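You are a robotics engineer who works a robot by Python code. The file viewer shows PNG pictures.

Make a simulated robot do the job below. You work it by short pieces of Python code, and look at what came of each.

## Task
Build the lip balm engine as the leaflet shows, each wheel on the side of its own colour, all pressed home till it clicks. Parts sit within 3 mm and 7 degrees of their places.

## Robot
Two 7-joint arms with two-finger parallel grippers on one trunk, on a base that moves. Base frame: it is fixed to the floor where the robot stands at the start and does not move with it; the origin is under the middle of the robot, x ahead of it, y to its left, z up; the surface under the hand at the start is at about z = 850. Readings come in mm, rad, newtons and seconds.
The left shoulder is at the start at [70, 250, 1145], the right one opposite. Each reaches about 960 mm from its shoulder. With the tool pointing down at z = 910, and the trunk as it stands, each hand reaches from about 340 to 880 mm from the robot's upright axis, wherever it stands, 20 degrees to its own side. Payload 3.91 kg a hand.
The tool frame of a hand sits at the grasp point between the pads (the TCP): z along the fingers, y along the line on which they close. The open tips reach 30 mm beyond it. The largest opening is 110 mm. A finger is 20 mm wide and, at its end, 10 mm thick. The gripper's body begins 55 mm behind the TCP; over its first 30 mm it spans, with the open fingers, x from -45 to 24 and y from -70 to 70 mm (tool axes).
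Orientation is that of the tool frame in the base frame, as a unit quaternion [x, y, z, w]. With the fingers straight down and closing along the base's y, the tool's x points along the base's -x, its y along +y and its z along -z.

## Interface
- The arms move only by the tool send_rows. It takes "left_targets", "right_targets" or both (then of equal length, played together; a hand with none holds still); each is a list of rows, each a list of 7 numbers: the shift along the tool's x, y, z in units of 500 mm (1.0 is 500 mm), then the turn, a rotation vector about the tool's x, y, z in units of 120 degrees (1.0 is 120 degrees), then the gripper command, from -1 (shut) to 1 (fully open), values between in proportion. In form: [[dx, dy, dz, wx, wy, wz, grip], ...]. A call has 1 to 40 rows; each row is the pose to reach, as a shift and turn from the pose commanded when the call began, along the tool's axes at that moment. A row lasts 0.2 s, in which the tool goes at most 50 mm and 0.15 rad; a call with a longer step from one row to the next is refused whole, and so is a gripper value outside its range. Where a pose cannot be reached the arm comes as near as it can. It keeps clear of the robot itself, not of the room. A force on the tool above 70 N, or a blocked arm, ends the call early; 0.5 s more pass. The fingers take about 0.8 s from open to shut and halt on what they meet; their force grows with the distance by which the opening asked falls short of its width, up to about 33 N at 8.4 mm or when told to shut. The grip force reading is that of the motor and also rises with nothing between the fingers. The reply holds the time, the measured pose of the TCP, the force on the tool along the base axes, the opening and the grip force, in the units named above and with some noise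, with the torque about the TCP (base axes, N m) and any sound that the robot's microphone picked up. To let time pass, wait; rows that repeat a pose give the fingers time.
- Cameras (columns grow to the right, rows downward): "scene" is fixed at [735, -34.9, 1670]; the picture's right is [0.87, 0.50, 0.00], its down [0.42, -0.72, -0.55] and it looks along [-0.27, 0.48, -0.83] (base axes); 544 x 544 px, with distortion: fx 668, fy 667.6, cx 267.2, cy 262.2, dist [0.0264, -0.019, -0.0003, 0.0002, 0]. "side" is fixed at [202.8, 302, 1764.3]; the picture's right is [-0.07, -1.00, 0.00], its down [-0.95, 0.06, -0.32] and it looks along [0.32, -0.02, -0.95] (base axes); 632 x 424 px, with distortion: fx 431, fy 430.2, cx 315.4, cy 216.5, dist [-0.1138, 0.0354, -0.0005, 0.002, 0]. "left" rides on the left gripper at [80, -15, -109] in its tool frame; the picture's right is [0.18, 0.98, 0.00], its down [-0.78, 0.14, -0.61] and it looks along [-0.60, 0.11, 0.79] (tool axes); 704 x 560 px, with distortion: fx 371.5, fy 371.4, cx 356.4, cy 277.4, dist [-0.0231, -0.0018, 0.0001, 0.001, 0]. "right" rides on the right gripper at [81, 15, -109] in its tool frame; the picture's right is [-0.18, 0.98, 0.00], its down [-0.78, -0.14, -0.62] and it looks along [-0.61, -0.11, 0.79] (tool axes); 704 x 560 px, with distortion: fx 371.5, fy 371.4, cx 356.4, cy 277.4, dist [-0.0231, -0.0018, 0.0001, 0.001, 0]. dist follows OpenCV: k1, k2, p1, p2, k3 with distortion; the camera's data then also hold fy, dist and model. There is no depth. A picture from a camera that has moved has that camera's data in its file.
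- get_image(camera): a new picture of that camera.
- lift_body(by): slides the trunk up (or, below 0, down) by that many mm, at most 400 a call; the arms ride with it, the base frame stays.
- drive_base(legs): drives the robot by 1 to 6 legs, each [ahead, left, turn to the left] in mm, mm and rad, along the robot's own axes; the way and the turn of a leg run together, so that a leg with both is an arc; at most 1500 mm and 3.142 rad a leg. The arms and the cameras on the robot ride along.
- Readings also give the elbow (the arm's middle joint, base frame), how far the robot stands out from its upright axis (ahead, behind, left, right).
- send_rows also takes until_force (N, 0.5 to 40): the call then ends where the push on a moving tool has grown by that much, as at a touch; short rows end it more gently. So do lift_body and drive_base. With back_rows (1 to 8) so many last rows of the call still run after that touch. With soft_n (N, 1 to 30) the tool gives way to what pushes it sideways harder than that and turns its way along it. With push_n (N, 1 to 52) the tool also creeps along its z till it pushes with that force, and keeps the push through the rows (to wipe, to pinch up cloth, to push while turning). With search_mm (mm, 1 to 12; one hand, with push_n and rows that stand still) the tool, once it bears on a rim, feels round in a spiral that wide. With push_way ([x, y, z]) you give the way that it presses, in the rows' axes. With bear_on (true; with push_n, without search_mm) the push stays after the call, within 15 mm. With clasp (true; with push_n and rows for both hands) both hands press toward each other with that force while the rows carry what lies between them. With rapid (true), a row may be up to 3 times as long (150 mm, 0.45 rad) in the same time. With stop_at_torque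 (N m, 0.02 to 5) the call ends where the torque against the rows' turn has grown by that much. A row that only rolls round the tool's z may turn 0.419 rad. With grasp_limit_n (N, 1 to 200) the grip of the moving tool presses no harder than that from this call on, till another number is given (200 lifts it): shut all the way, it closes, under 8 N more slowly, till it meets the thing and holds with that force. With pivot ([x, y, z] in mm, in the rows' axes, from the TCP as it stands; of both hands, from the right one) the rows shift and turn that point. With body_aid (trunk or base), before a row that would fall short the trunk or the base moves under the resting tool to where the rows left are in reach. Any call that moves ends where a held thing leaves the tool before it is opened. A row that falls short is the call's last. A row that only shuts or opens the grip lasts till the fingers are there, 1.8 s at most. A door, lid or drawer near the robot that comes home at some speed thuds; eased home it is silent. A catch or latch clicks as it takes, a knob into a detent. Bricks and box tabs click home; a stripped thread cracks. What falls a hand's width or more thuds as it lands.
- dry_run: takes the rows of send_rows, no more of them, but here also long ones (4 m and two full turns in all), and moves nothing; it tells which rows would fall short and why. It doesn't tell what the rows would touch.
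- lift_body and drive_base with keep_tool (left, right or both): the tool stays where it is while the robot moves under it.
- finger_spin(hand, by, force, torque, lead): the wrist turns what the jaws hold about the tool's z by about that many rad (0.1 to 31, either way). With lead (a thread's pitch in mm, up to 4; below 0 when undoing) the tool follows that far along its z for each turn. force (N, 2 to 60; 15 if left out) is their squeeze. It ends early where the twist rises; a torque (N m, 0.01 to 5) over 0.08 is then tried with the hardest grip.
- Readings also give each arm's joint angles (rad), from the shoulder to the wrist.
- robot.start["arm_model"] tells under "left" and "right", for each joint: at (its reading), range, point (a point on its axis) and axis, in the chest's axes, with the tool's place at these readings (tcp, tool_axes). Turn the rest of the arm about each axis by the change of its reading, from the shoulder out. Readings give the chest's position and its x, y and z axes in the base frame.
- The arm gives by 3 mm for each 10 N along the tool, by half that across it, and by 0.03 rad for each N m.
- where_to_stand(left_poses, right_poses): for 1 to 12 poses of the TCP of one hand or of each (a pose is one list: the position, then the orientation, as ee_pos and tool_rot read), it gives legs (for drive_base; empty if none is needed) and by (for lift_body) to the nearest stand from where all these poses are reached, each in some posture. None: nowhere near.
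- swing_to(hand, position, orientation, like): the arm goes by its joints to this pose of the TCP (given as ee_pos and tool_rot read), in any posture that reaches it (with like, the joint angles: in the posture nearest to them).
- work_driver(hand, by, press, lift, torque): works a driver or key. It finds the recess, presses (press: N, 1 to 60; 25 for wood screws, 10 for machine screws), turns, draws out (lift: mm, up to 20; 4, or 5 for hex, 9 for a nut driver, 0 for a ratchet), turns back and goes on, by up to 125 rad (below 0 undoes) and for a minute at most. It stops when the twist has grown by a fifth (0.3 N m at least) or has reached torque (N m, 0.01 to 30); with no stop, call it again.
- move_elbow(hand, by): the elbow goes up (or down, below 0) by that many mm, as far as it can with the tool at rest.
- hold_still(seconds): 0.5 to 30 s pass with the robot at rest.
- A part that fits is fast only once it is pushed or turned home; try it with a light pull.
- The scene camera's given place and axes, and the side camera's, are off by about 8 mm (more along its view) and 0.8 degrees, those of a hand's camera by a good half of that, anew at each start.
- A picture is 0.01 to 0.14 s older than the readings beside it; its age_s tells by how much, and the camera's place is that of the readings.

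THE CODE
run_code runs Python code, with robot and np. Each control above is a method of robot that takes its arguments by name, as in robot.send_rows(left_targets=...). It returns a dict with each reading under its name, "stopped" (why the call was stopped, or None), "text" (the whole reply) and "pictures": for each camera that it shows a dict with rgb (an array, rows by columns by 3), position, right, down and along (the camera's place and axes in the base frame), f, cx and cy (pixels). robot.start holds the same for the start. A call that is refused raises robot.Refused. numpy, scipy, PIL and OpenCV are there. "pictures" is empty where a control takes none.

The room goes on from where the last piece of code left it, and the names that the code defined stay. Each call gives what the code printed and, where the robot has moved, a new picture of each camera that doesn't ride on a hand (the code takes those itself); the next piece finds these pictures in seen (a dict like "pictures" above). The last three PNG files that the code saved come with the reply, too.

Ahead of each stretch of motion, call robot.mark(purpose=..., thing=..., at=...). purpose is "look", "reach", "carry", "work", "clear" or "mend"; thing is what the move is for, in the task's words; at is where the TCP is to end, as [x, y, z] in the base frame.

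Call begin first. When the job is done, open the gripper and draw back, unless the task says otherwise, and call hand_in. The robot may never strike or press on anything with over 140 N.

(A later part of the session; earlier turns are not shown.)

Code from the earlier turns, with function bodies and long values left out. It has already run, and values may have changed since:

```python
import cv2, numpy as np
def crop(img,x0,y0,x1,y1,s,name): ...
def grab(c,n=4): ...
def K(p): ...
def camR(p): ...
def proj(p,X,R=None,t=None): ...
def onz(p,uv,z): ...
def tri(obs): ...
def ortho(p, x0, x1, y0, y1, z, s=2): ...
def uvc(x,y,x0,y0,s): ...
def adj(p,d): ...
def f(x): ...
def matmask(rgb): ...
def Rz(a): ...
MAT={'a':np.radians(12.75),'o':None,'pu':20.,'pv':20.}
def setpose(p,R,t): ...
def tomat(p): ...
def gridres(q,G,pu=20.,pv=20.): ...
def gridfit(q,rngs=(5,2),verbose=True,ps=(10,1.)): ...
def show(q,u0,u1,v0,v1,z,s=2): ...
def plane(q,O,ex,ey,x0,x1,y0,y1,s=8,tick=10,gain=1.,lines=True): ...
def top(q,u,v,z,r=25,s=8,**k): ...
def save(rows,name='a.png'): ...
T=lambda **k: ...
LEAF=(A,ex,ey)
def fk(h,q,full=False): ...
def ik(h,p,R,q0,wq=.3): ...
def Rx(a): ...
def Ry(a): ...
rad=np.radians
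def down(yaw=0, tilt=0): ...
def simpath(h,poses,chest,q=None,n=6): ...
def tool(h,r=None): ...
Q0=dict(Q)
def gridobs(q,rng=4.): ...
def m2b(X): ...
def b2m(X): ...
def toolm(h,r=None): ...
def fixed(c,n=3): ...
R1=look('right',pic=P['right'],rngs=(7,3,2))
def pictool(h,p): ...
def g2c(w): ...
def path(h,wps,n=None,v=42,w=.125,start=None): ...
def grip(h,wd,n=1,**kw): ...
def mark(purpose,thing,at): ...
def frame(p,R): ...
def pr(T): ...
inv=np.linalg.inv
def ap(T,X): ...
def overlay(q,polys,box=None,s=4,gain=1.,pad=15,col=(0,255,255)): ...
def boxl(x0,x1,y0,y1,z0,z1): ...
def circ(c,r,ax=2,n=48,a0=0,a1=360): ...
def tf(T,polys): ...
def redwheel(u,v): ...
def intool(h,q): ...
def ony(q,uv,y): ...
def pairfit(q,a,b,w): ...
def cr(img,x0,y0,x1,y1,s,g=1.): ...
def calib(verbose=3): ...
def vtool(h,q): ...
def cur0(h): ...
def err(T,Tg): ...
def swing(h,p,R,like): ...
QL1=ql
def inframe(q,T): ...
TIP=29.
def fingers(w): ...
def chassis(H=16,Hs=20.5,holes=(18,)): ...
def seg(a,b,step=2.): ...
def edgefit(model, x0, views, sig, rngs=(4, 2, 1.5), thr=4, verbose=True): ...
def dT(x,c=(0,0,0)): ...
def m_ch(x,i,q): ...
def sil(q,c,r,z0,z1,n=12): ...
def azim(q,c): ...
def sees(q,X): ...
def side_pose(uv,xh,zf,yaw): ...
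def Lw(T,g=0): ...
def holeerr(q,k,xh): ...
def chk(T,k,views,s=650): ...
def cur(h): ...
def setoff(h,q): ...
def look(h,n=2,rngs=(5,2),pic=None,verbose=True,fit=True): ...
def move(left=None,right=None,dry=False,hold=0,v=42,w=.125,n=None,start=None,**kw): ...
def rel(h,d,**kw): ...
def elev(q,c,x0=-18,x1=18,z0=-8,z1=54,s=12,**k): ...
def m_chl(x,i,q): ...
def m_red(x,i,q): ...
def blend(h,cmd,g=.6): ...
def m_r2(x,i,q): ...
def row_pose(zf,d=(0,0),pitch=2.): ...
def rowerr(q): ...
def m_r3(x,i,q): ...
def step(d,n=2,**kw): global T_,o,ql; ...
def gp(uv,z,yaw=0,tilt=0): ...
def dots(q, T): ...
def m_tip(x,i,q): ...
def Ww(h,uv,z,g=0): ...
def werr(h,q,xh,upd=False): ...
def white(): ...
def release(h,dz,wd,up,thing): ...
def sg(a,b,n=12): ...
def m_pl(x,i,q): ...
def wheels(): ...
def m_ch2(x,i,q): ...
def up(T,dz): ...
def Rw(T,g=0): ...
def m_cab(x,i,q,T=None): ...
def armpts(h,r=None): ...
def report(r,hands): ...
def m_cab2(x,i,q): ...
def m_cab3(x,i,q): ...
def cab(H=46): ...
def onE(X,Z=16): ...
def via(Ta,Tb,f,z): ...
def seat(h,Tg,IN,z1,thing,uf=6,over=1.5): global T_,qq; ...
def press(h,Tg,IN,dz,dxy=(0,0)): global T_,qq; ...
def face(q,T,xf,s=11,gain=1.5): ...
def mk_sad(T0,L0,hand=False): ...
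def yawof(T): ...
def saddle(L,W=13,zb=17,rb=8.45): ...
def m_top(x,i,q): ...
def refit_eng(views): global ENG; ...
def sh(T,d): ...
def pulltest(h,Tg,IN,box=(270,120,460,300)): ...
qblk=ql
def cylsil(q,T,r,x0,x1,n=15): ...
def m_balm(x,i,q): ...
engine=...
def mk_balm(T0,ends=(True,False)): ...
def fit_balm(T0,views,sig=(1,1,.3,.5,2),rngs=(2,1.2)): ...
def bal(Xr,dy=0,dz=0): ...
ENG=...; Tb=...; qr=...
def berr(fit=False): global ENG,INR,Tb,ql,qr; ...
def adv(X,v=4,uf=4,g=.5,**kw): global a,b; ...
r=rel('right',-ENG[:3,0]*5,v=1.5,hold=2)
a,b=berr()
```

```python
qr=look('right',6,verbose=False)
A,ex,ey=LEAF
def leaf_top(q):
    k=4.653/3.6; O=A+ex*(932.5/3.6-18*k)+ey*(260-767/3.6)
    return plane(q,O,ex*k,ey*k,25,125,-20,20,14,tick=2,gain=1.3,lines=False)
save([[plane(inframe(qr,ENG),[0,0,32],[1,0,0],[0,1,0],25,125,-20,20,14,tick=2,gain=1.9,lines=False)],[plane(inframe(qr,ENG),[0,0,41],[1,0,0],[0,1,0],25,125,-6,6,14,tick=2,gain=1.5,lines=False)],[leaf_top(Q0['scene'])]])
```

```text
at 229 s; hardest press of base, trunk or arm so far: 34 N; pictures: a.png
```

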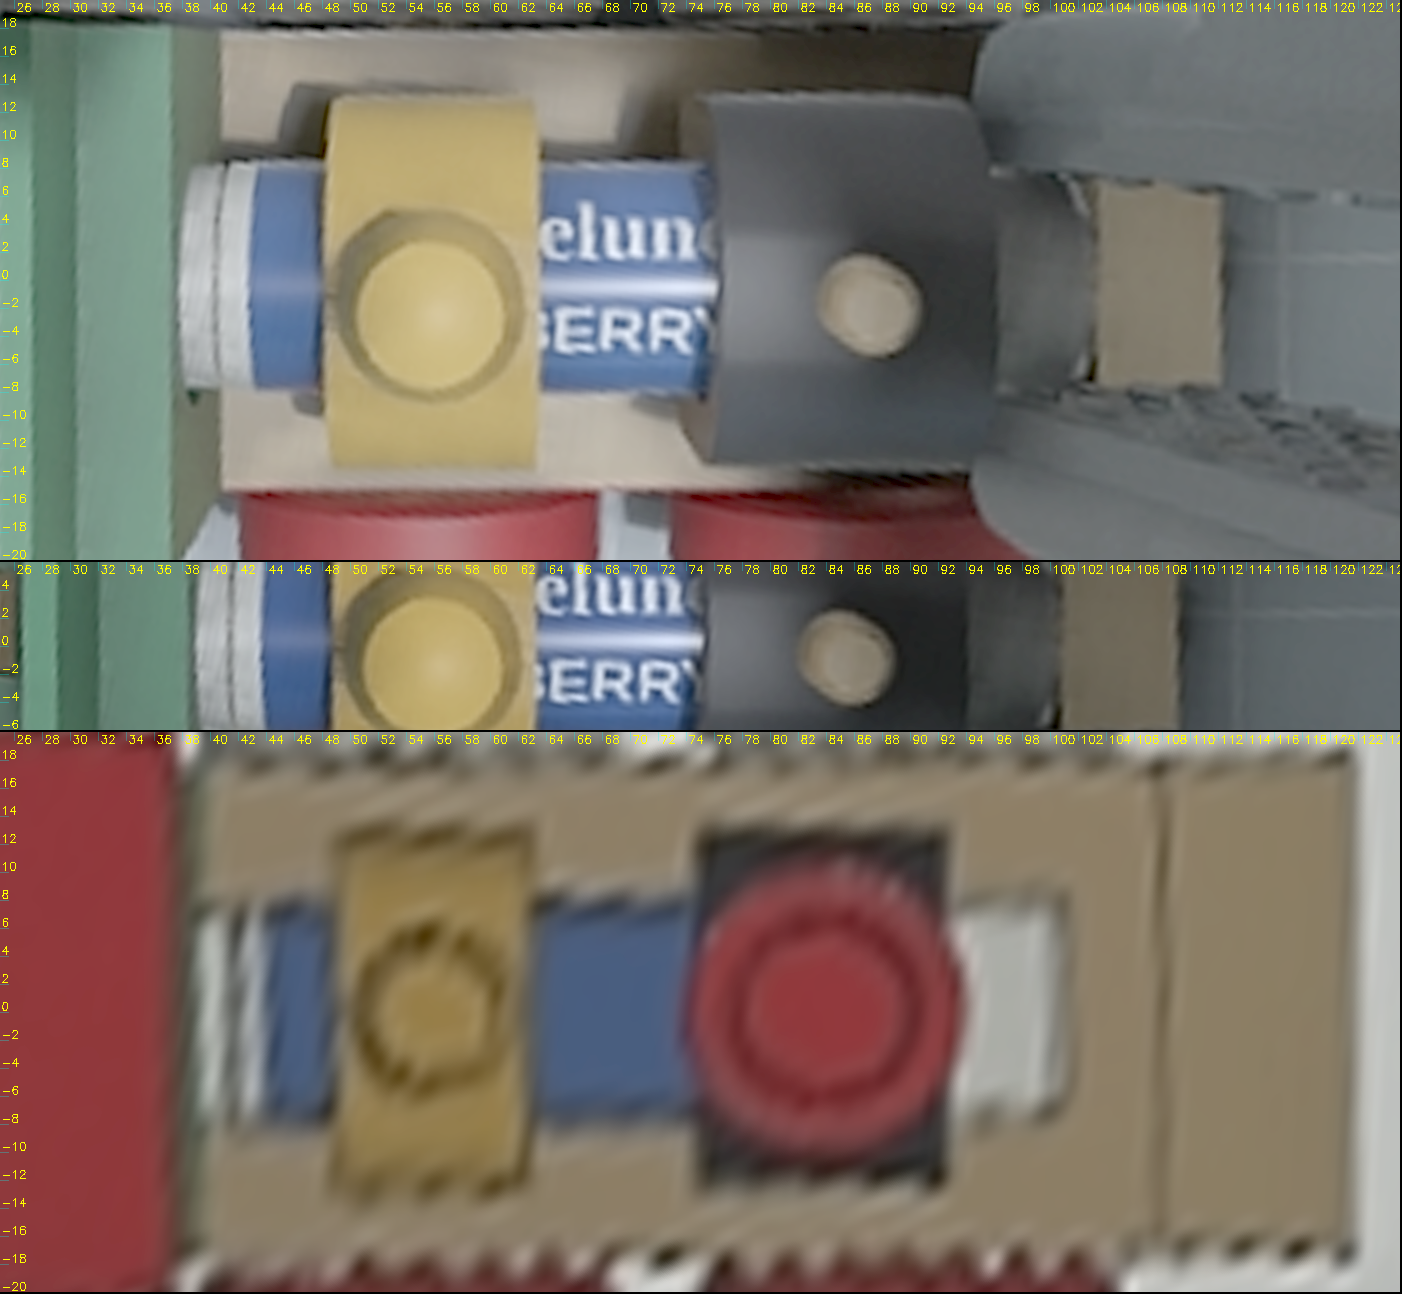

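```python
r=rel('right',-ENG[:3,0]*4.5,v=1.5,hold=2); a,b=berr(); F=-(np.array(r['right_mean force'])@MAT['R'])[1]; print(F)
r=rel('right',ENG[:3,0]*9.3,v=2.5,hold=2); a,b=berr(); print(np.array(r['right_mean force'])@MAT['R'],ENG[:3,3])
```

```text
right p [-78.59 -38.46  67.41] F [  0.24 -18.21   1.4 ] T [-0.43 -0.01  0.06] w 14.8 g 23.4 q [ 1.31  0.54 -1.56  1.99 -1.8   1.31 -0.11] elbow [-146. -448.  269.]
  t 230.4 stopped: None ['left_mean force: [-3.93, 14.75, 1.96]', 'right_mean force: [4.18, -17.24, 0.63]', 'hardest press of base, trunk or arm so far: 34 N', 'stops so far: 1']
  balm rear [33.73  0.7  -1.99] cap [100.3   -0.13  -0.08] n 215
17.73801836165955
right p [-80.38 -40.92  65.41] F [ 0.22 -2.62 -0.4 ] T [-0.09 -0.03  0.01] w 14.8 g 23.2 q [ 1.3   0.56 -1.56  2.   -1.8   1.29 -0.12] elbow [-151. -454.  267.]
  t 232.5 stopped: None ['left_mean force: [-0.96, 3.3, 0.5]', 'right_mean force: [0.73, -2.61, -0.66]', 'hardest press of base, trunk or arm so far: 34 N', 'stops so far: 1']
  balm rear [33.71  0.23 -0.54] cap [100.31  -0.26   0.02] n 213
[ 0.13 -2.71 -0.66] [-78.39  69.45   8.63]
at 233 s; hardest press of base, trunk or arm so far: 34 N; pictures: scene, side
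```

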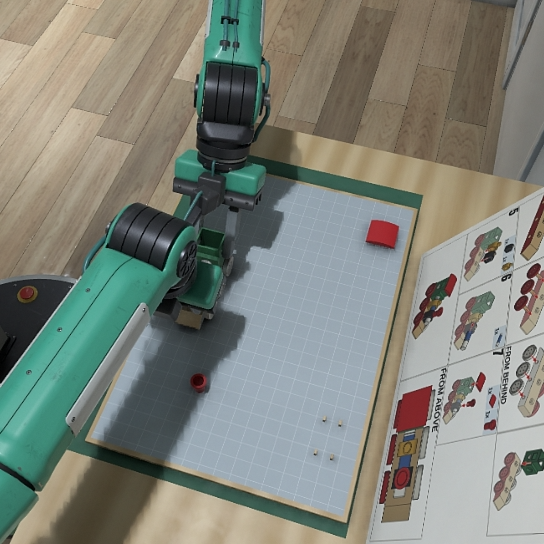

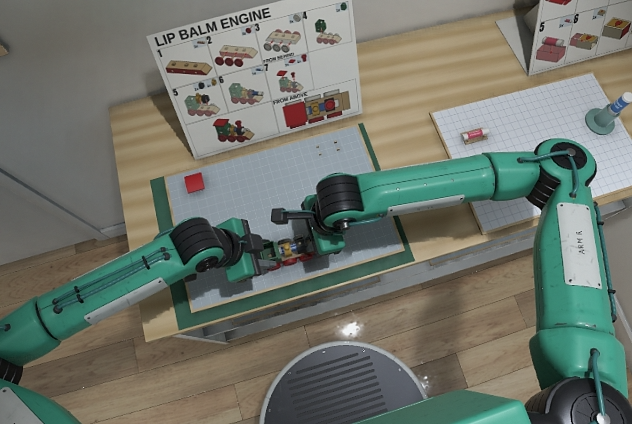

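```python
r=rel('right',ENG[:3,0]*3.2,v=1.5,hold=2); a,b=berr(); print(np.array(r['right_mean force'])@MAT['R'],ENG[:3,3])
```

```text
right p [-79.26 -43.63  67.21] F [-0.52  0.43 -1.3 ] T [-0.01  0.01  0.01] w 14.8 g 23.0 q [ 1.3   0.56 -1.56  2.   -1.79  1.29 -0.13] elbow [-148. -457.  266.]
  t 234.0 stopped: None ['left_mean force: [0.19, 0.34, 0.61]', 'right_mean force: [0.0, -0.32, 0.0]', 'hardest press of base, trunk or arm so far: 34 N', 'stops so far: 1']
  balm rear [35.3  0.4  0.4] cap [101.9   -0.06   0.54] n 222
[-0.07 -0.31  0.  ] [-78.4   68.47   8.29]
at 234 s; hardest press of base, trunk or arm so far: 34 N; pictures: scene, side
```

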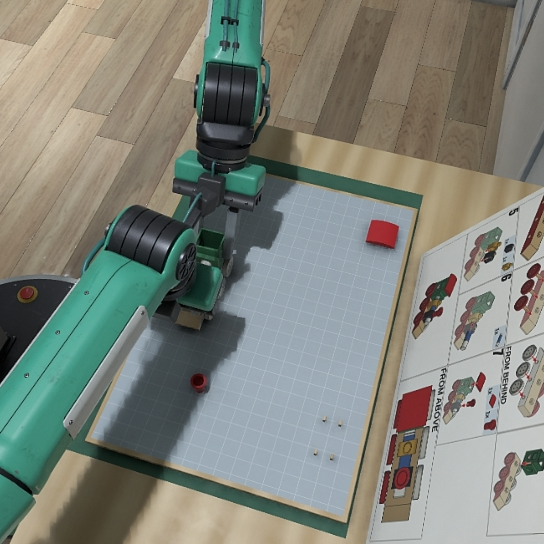

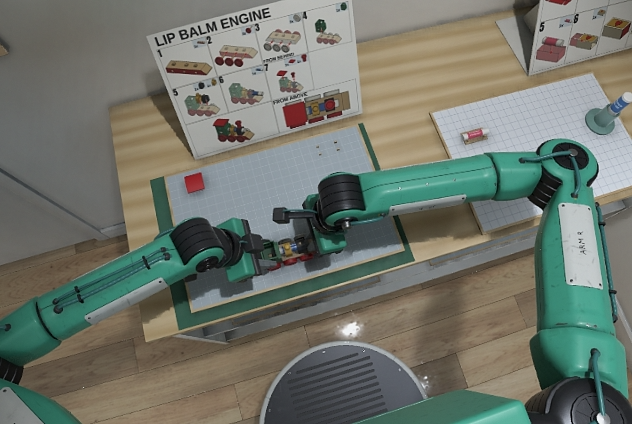

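```python
move(right=[Rw(bal(43,-.05,.1))],v=3); a,b=berr()
Tf,ims=fit_balm(Tb,[qr],(.5,.3,.1,.2,1),rngs=(1.5,1.2)); B=inv(ENG)@Tf; print(ap(B,[-33.3,0,0]),ap(B,[33.3,0,0]))
save([[plane(inframe(qr,ENG),[0,0,33],[1,0,0],[0,1,0],25,125,-20,20,14,tick=2,gain=1.6,lines=False)]])
```

```text
right p [-77.76 -50.94  66.21] F [-0.41 -0.01 -0.7 ] T [ 0.02 -0.02 -0.02] w 14.8 g 23.3 q [ 1.3   0.58 -1.56  2.01 -1.79  1.29 -0.15] elbow [-155. -463.  265.]
  t 235.2 stopped: None ['hardest press of base, trunk or arm so far: 34 N', 'stops so far: 1']
  balm rear [43.29 -0.2   0.08] cap [109.89  -0.18   0.14] n 205
fit [ 0.37  0.14  0.01  1.86 -0.54] [(36, 0.13)]
[43.7   0.54 35.14] [110.26  -0.07  33.04]
at 235 s; hardest press of base, trunk or arm so far: 34 N; pictures: scene, side, a.png
```

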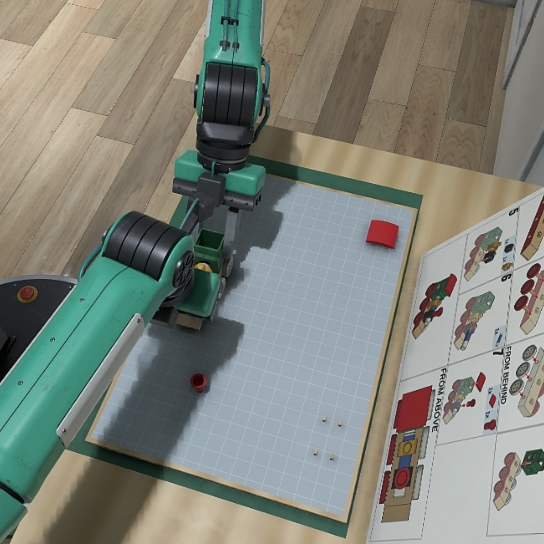

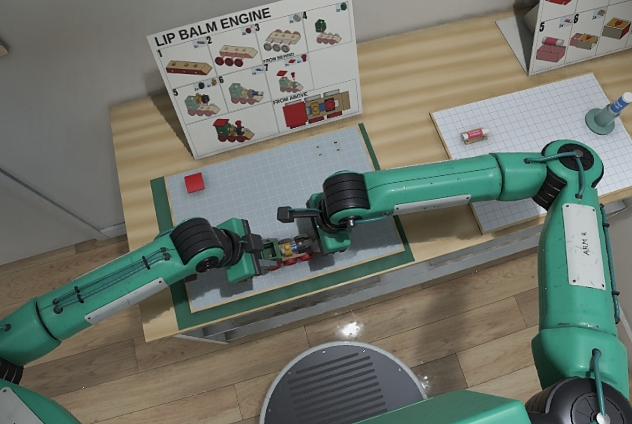

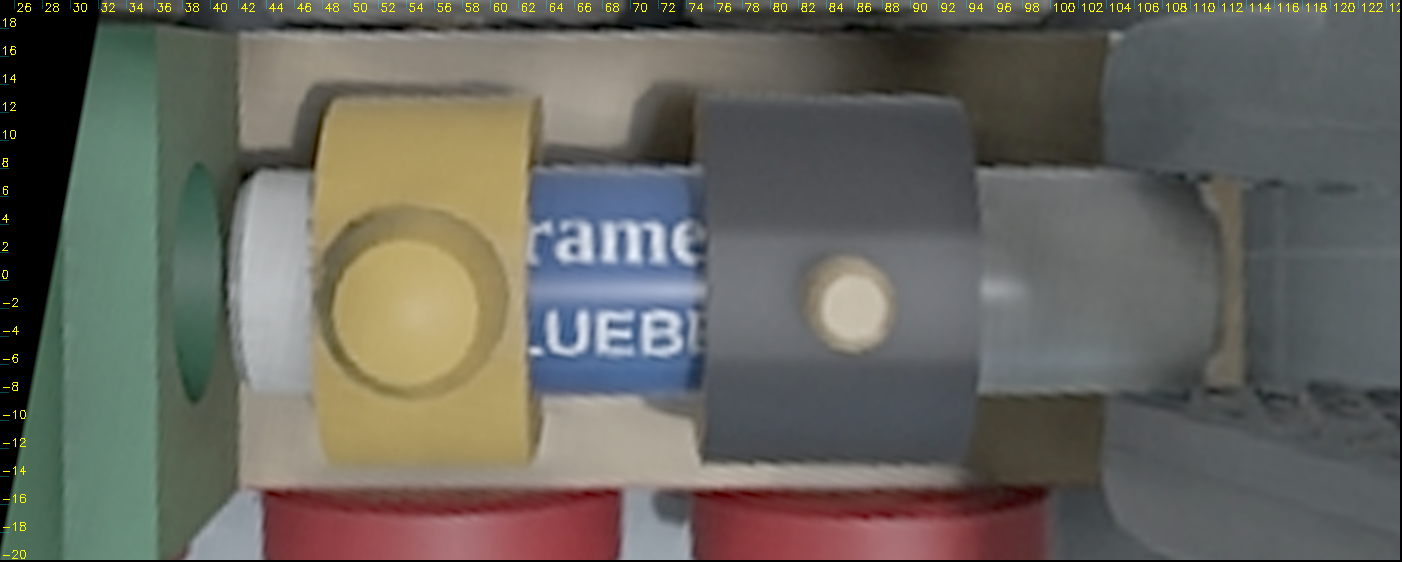

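```python
p,R=cur('right'); ax=-ENG[:3,0]
grip('right',24)
move(right=[(p-ax*10+[0,0,1],R,24)],n=2)
grip('right',0)
qr=look('right',verbose=False)
def corner(): return ap(inv(ENG)@qr['T'],[9,0,TIP])
c=corner(); print(c)
p,R=cur('right')
r=move(right=[(p+ax*(c[0]-96)-ENG[:3,1]*c[1]*.7,R,0)],v=2,until_force=12,hold=2)
berr(); print(corner())
save([[plane(inframe(qr,ENG),[0,0,41],[1,0,0],[0,1,0],25,125,-20,20,14,tick=2,gain=1.6,lines=False)]])
```

```text
right p [-77.84 -50.82  66.61] F [-0.24 -0.15 -0.2 ] T [0. 0. 0.] w 23.6 g 0.2 q [ 1.3   0.58 -1.56  2.01 -1.79  1.28 -0.15] elbow [-155. -463.  265.]
  t 235.8 stopped: None ['left_mean force: [0.41, 0.16, 1.44]', 'right_mean force: [-0.12, -0.07, -0.35]', 'hardest press of base, trunk or arm so far: 34 N', 'stops so far: 1']
right p [-79.03 -61.41  67.61] F [ 0.79  0.74 -0.5 ] T [ 0.04 -0.01  0.04] w 23.6 g 0.1 q [ 1.3   0.61 -1.55  2.02 -1.79  1.28 -0.17] elbow [-157. -473.  270.]
  t 236.6 stopped: None ['hardest press of base, trunk or arm so far: 34 N', 'stops so far: 1']
right p [-78.84 -61.45  68.11] F [-0.08  0.53  1.2 ] T [-0.02  0.02 -0.  ] w 0.0 g 25.5 q [ 1.3   0.61 -1.55  2.02 -1.78  1.29 -0.17] elbow [-157. -473.  270.]
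  t 237.6 stopped: None ['left_mean force: [0.14, 0.41, 0.86]', 'right_mean force: [0.09, -0.02, -0.23]', 'hardest press of base, trunk or arm so far: 34 N', 'stops so far: 1']
[112.9    0.68  32.91]
right p [-78.82 -47.52  67.91] F [-0.51 -7.58  0.5 ] T [-0.19  0.03 -0.  ] w 0.0 g 25.5 q [ 1.3   0.57 -1.55  2.   -1.8   1.29 -0.14] elbow [-152. -459.  268.]
  t 240.4 stopped: None ['left_mean force: [-1.29, 5.05, 1.48]', 'right_mean force: [1.86, -7.42, 0.49]', 'hardest press of base, trunk or arm so far: 34 N', 'stops so far: 1']
  balm rear [40.38  0.05  0.27] cap [106.98  -0.05   0.81] n 229
[100.36   0.36  32.03]
at 240 s; hardest press of base, trunk or arm so far: 34 N; pictures: scene, side, a.png
```

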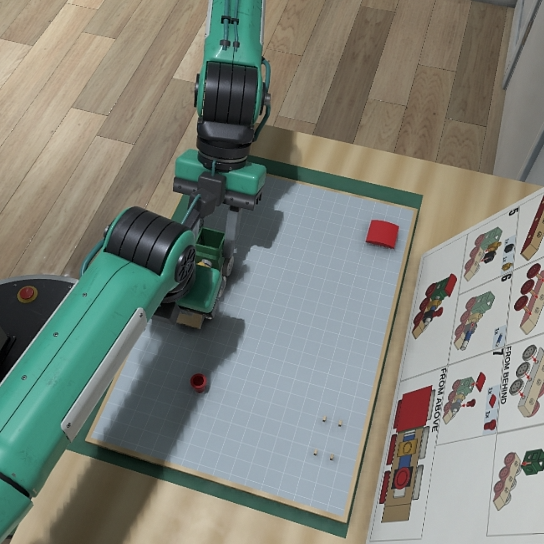

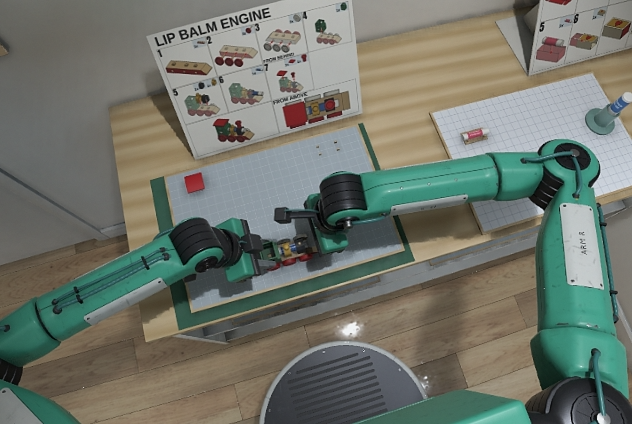

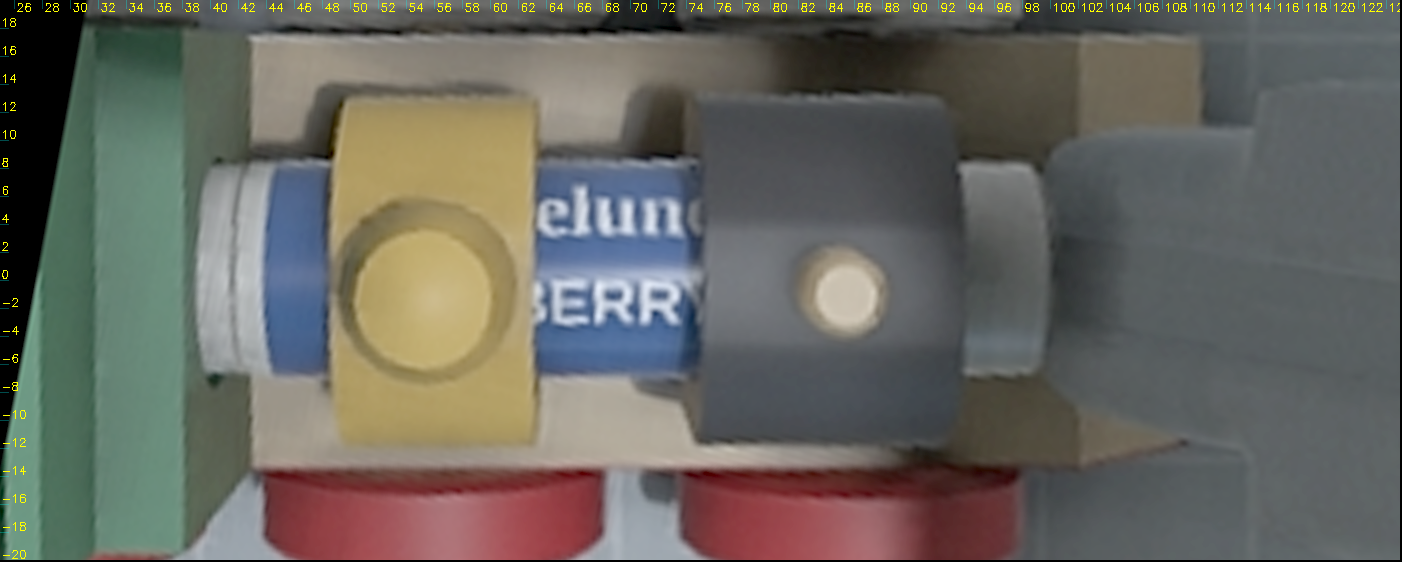

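```python
p,R=cur('right'); mark('clear','lip balm',p+[0,-25,0])
move(right=[(p+[0,-25,3],R,0)],v=10)
grip('left',54,grasp_limit_n=200)
ROOF=frame([142.7,177.6,0],Rz(rad(-90))); FUN=np.array([-33.2,-128.0])
pl,Rl=cur('left')
L=[(pl+[0,22,42],Rl,54),(*gp(ROOF[:2,3]+[-15,-5],95,0),56),(*gp(ROOF[:2,3],58,0),56)]
Rr=[(*gp(FUN,80,-90),36),(*gp(FUN,66,-90),36)]
r=move(left=L,right=Rr,dry=True,v=28)
if 'every row' in r['text']:
    mark('reach','roof and funnel',gp(ROOF[:2,3],32,0)[0])
    move(left=L,right=Rr,v=28,grasp_limit_n=200)
    ql=look('left',3); qr=look('right',3); sc=fixed('scene',4); sd=fixed('side',4)
    save([[cr(ql['rgb'],270,130,450,300,4,1.5),cr(qr['rgb'],290,140,430,300,4,1.5)],[plane(inframe(Q0['scene'],ROOF),[20,0,0],[0,1,0],[0,0,1],-26,26,-6,20,12,tick=2,gain=1.6),plane(inframe(qblk,ROOF),[-20,0,0],[0,1,0],[0,0,1],-26,26,-6,20,12,tick=2,gain=1.8)]])
```

```text
right p [-79.9  -68.79  71.2 ] F [-0.15  0.24 -0.5 ] T [ 0.02 -0.05 -0.01] w 0.0 g 26.1 q [ 1.31  0.63 -1.56  2.04 -1.78  1.27 -0.17] elbow [-164. -481.  271.]
  t 241.6 stopped: None ['hardest press of base, trunk or arm so far: 34 N', 'stops so far: 1']
left p [-78.74  64.12  68.99] F [0.63 0.06 0.  ] T [-0.07  0.02 -0.02] w 53.6 g 0.0 q [ 1.36  0.77 -1.67  2.07  1.46 -0.95 -0.3 ] elbow [-192.  505.  294.]
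  t 242.9 stopped: None ['left_mean force: [-0.11, 0.29, 0.03]', 'right_mean force: [-0.03, -0.13, 0.09]', 'hardest press of base, trunk or arm so far: 34 N', 'stops so far: 1']
19 every row is in reach
left p [141.71 174.53  59.72] F [-0.1   0.02  0.8 ] T [ 0.03  0.03 -0.03] w 56.8 g 0.1 q [ 1.5   0.52 -1.73  1.31  1.56 -1.37  0.81] elbow [-131.  418.  329.]
right p [ -34.37 -124.91   67.32] F [ 0.08 -0.12  0.8 ] T [0.02 0.04 0.04] w 36.1 g 0.0 q [ 1.4   0.62 -1.62  1.92 -1.76  1.47 -0.27] elbow [-158. -480.  298.]
  t 247.1 stopped: None ['hardest press of base, trunk or arm so far: 34 N', 'stops so far: 1']
  left n 154 at [140.54 174.91  58.09] off [-0.79  0.2  -0.29] [-0.1   0.04  0.08]
  right n 351 at [ -33.22 -124.07   64.42] off [0.29 1.98 0.21] [ 0.12 -0.04  0.04]
at 247 s; hardest press of base, trunk or arm so far: 34 N; pictures: scene, side, a.png
```

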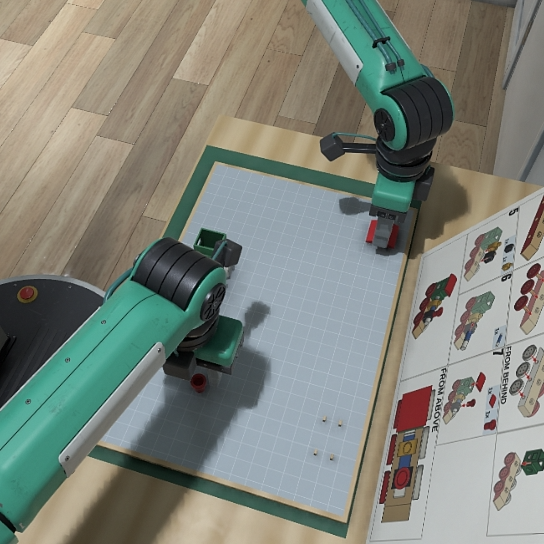

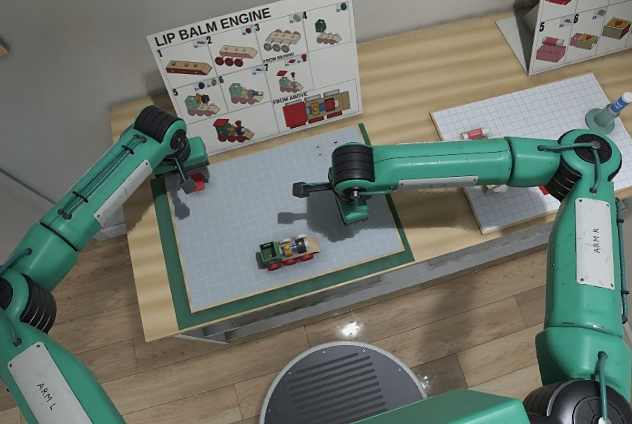

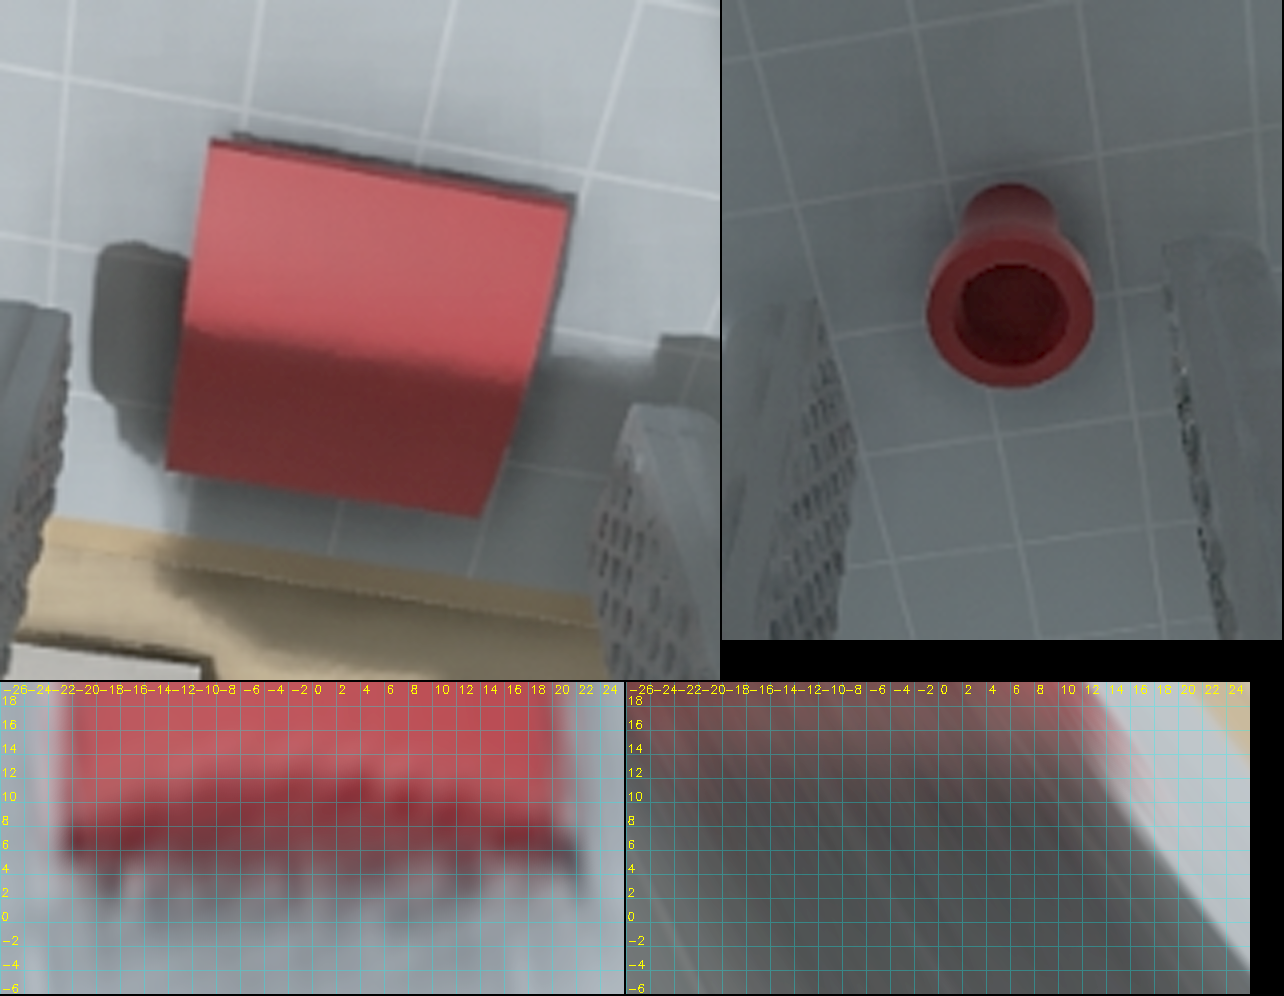

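```python
RF={'L':20.,'W':21.,'z0':4.,'z1':6.,'zc':12.}
def arc(xx,W,z1,zc,n=21,f=.95):
    y=np.linspace(-W*f,W*f,n); return np.c_[y*0+xx,y,zc-(zc-z1)*(y/W)**2]
def mk_roof(T0,hand=False):
    def m(x,i,q):
        T=T0@dT([x[0],x[1],x[8],x[9],0,x[2]],(0,0,6)); L=RF['L']+x[3]; W=RF['W']+x[4]; z0=RF['z0']+x[5]; z1=RF['z1']+x[6]; zc=RF['zc']+x[7]
        c=ap(inv(T0),q['position']); o=[]
        for s in (-1,1):
            z=z0 if c[1]*s>21 else z1; o.append(sg([-18,s*W,z],[18,s*W,z],20))
            e=sg([s*L,-19,z0],[s*L,19,z0],21) if c[0]*s>20 else arc(s*L,W,z1,zc)
            o+=[e[:4],e[-4:]] if hand else [e]
        if i==0: o.append(sg([-18,-W,z1],[18,-W,z1],20))
        return tf(T,o)
    return m
Vs=[ql,Q0['scene'],Q0['left'],R1,QL1,Q0['side']]
m=mk_roof(ROOF); x=edgefit(m,np.zeros(10),Vs,[1,1,2,.5,.5,1,1,1,.01,.01],rngs=(2,1.2,1))
ims=[overlay(q,m(x,i,q),s=380 if i else 520,gain=1.5,pad=6) for i,q in enumerate(Vs)]
ROOF=ROOF@dT([x[0],x[1],0,0,0,x[2]]); RF={k:RF[k]+d for k,d in zip(RF,x[3:8])}; print(RF,ROOF[:2,3],yawof(ROOF))
FN={'h':23.,'R':10.,'ri':6.8,'rb':6.5}
def mk_fun(T0):
    def m(x,i,q):
        T=T0@dT([x[0],x[1],x[6],0,x[7],0],(0,0,20)); c=ap(inv(T0),q['position']); a=np.degrees(np.arctan2(-c[1],-c[0])); h=FN['h']+x[2]
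        o=[circ([0,0,h],FN['R']+x[3],2,20,a-70,a+70),circ([0,0,h],FN['ri']+x[4],2,24)]
        if np.hypot(c[0],c[1])/c[2]>.3: o.append(circ([0,0,0],FN['rb']+x[5],2,14,a+110,a+250))
        return tf(T,o)
    return m
FUNT=frame([*FUN,0],Rz(rad(-90))); Vs=[qr,Q0['scene'],Q0['left'],Q0['right'],R1]
m=mk_fun(FUNT); x=edgefit(m,np.zeros(8),Vs,[1,1,1,.5,.5,.5,.01,.01],rngs=(2,1.2,1))
ims2=[overlay(q,m(x,i,q),s=300,gain=1.7,pad=6) for i,q in enumerate(Vs)]
FUNT=FUNT@dT([x[0],x[1],0,0,0,0]); FN={k:FN[k]+d for k,d in zip(FN,x[2:6])}; print(FN,FUNT[:2,3])
save([ims[:3],ims[3:]+[elev(Q0['left'],FUNT[:2,3],z1=34,s=9,gain=1.6)],ims2])
```

```text
fit [ 0.93 -0.24 -0.01  0.08  0.06 -0.74  2.83  1.35  0.   -0.  ] [(101, 0.12), (79, 0.12), (80, 0.15), (82, 0.16), (21, 0.33), (82, 0.12)]
{'L': np.float64(20.079186083605283), 'W': np.float64(21.057871608115274), 'z0': np.float64(3.2622538898898337), 'z1': np.float64(8.830096920905167), 'zc': np.float64(13.352450231345145)} [142.46 176.67] -90.00682921808047
fit [ 0.19  0.22  0.82 -0.03  0.09 -0.04 -0.    0.  ] [(60, 0.09), (61, 0.08), (59, 0.05), (60, 0.08), (61, 0.1)]
{'h': np.float64(23.822593755995594), 'R': np.float64(9.968179269539121), 'ri': np.float64(6.892681867059114), 'rb': np.float64(6.45967719692344)} [ -32.98 -128.19]
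at 247 s; hardest press of base, trunk or arm so far: 34 N; pictures: a.png
```

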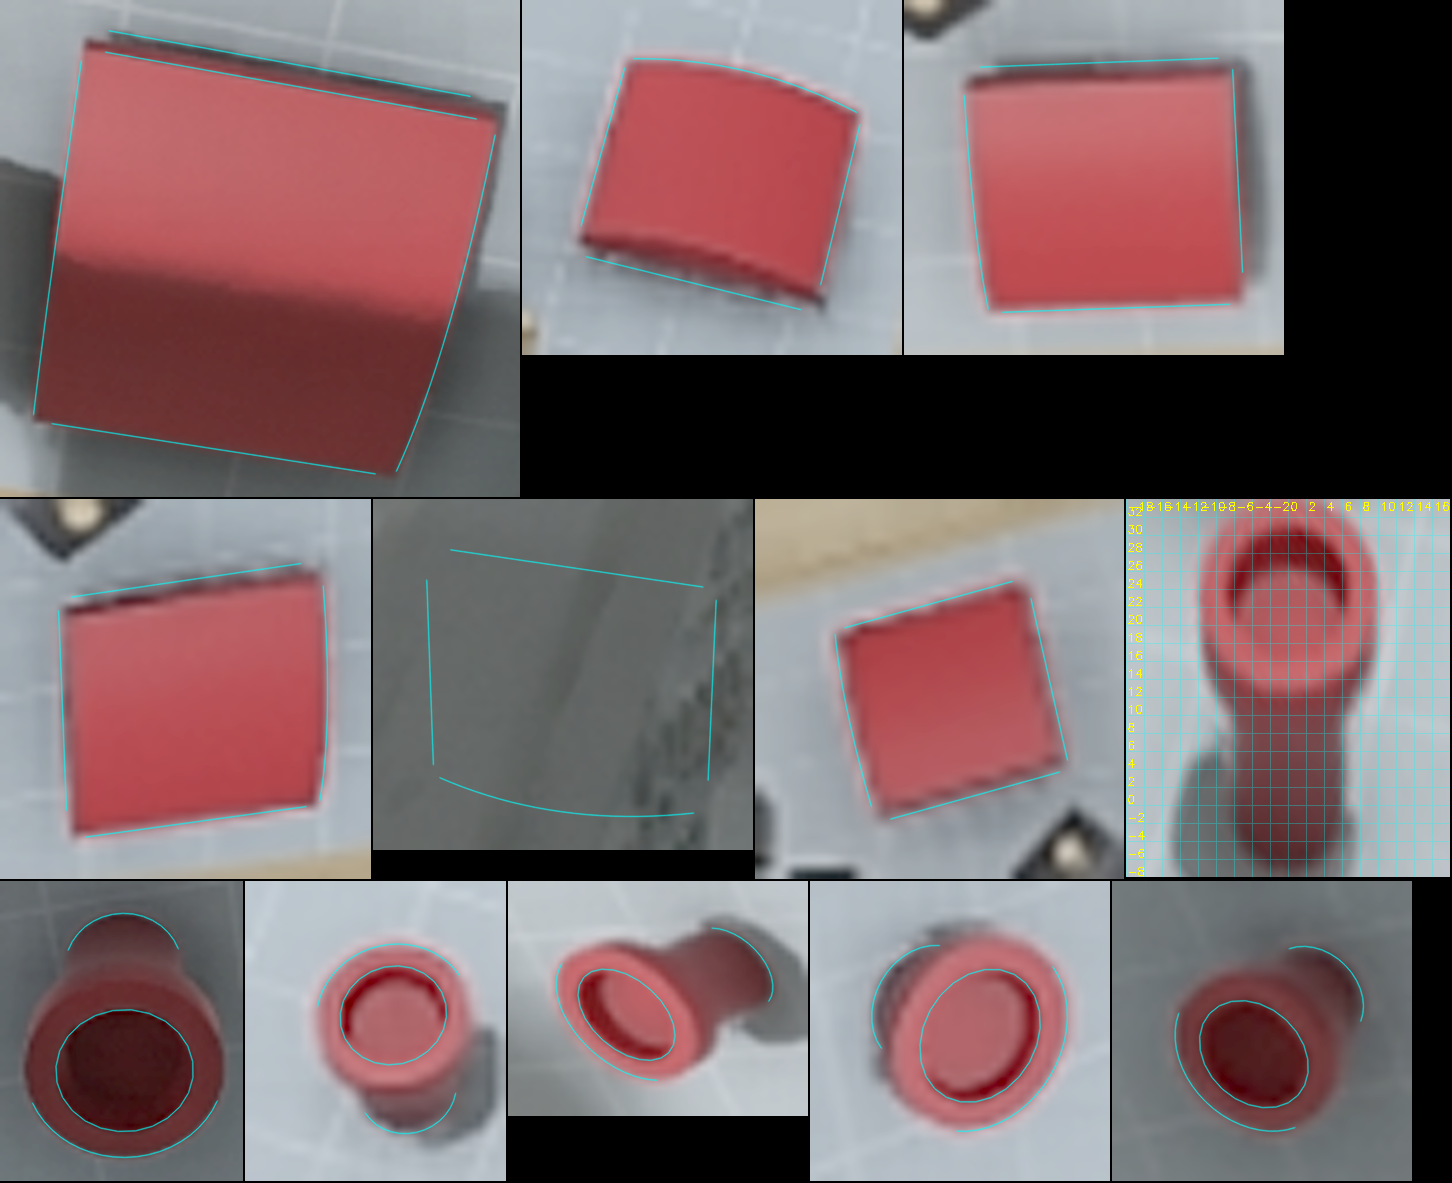

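```python
import inspect
print(cur('left')); print(cur('right'))
print(ROOF,FUNT,ENG)
```

```text
(array([140.54, 174.91,  58.09]), array([[-1., -0., -0.],
       [-0.,  1.,  0.],
       [ 0.,  0., -1.]]))
(array([ -33.22, -124.07,   64.42]), array([[ 0.  ,  1.  ,  0.  ],
       [ 1.  , -0.  ,  0.01],
       [ 0.01,  0.  , -1.  ]]))
[[ -0.     1.     0.   142.46]
 [ -1.    -0.     0.   176.67]
 [  0.     0.     1.     0.  ]
 [  0.     0.     0.     1.  ]] [[   0.      1.      0.    -32.98]
 [  -1.      0.      0.   -128.19]
 [   0.      0.      1.      0.  ]
 [   0.      0.      0.      1.  ]] [[ -0.     1.     0.   -78.34]
 [ -1.    -0.    -0.    70.22]
 [ -0.    -0.     1.     8.45]
 [  0.     0.     0.     1.  ]]
at 247 s; hardest press of base, trunk or arm so far: 34 N; pictures: none, as the robot has not moved
```

```python
ENG=frame([-78.4,68.8,8.4],Rz(rad(-90)))
ql=look('left'); qr=look('right'); sc=fixed('scene',4); sd=fixed('side',4)
save([[ql['rgb'],qr['rgb']]],'a.png')
save([[cr(sc['rgb'],0,0,544,544,1.5),cr(sd['rgb'],100,0,632,424,1.8)]],'b.png')
print(RF,FN)
```

```text
left n 154 at [140.55 174.91  58.09] off [-0.79  0.2  -0.3 ] [-0.1   0.05  0.08]
  right n 357 at [ -33.22 -124.07   64.42] off [0.29 1.98 0.21] [ 0.12 -0.04  0.04]
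{'L': np.float64(20.079186083605283), 'W': np.float64(21.057871608115274), 'z0': np.float64(3.2622538898898337), 'z1': np.float64(8.830096920905167), 'zc': np.float64(13.352450231345145)} {'h': np.float64(23.822593755995594), 'R': np.float64(9.968179269539121), 'ri': np.float64(6.892681867059114), 'rb': np.float64(6.45967719692344)}
at 247 s; hardest press of base, trunk or arm so far: 34 N; pictures: a.png, b.png
```

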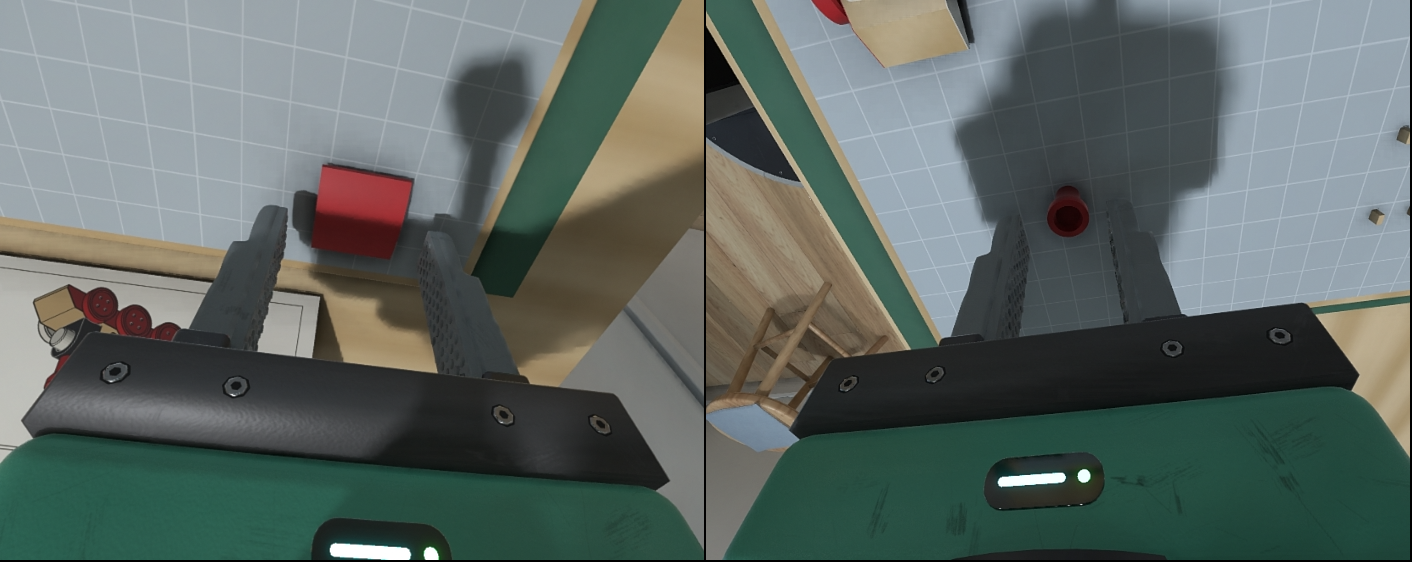

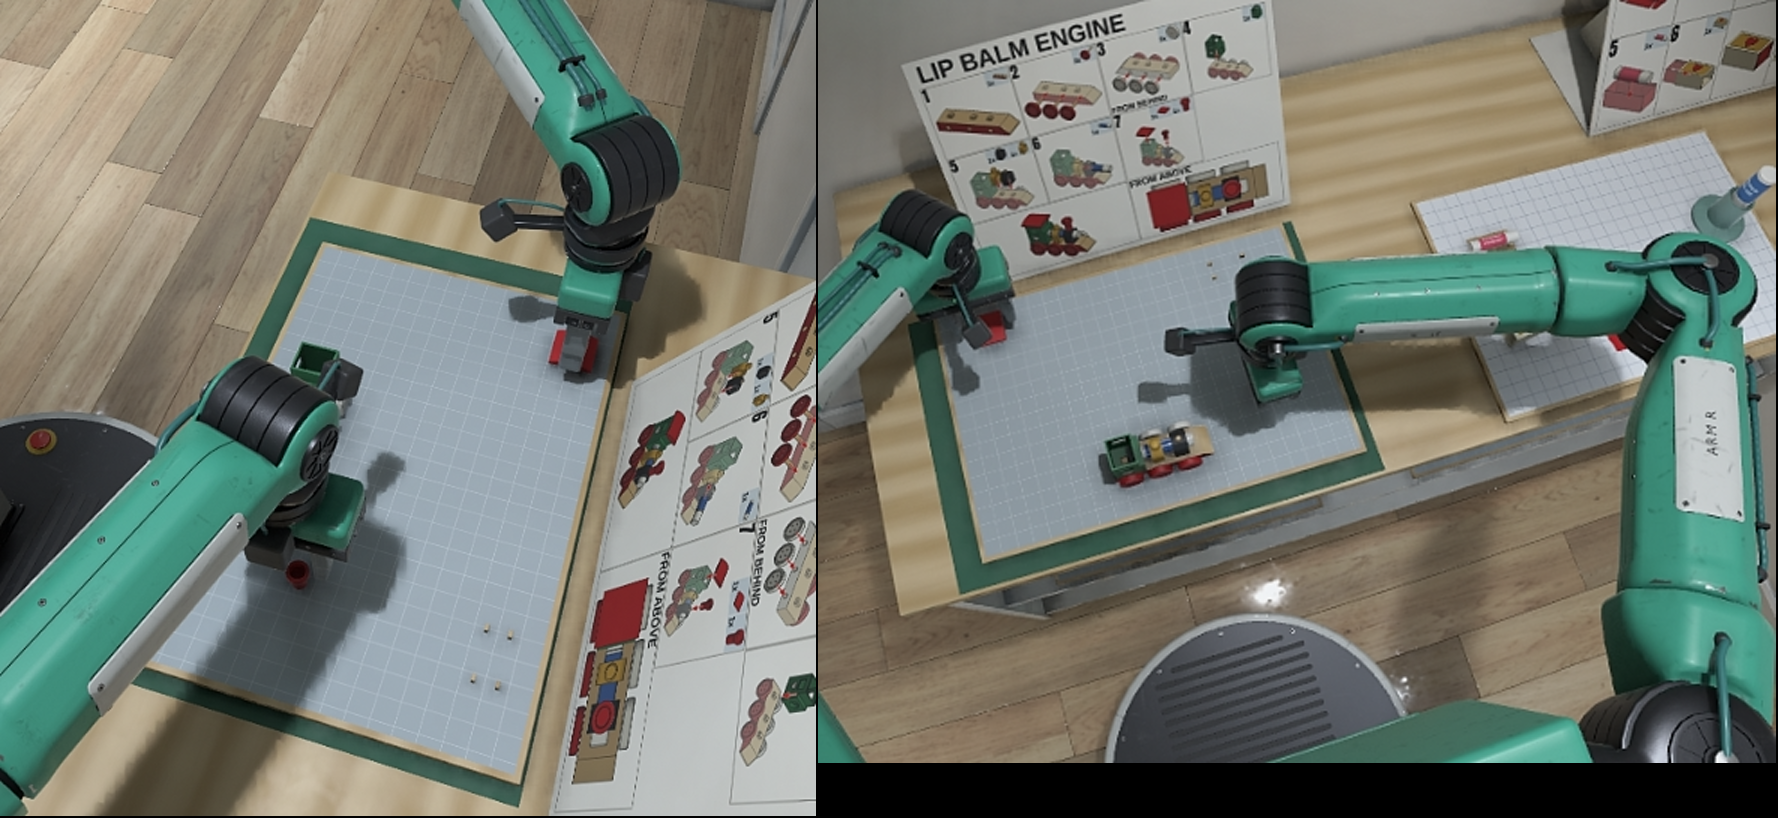

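```python
save([[overlay(sd,engine(ENG),s=700),overlay(sc,engine(ENG),s=600)],[overlay(qr,engine(ENG),box=(60,0,320,110),s=4)]],'a.png')
save([[cr(sd['rgb'],160,55,370,160,6)],[cr(sc['rgb'],380,255,544,530,3.5)]],'b.png')
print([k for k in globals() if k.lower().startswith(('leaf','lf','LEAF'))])
```

```text
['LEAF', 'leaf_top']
at 247 s; hardest press of base, trunk or arm so far: 34 N; pictures: a.png, b.png
```

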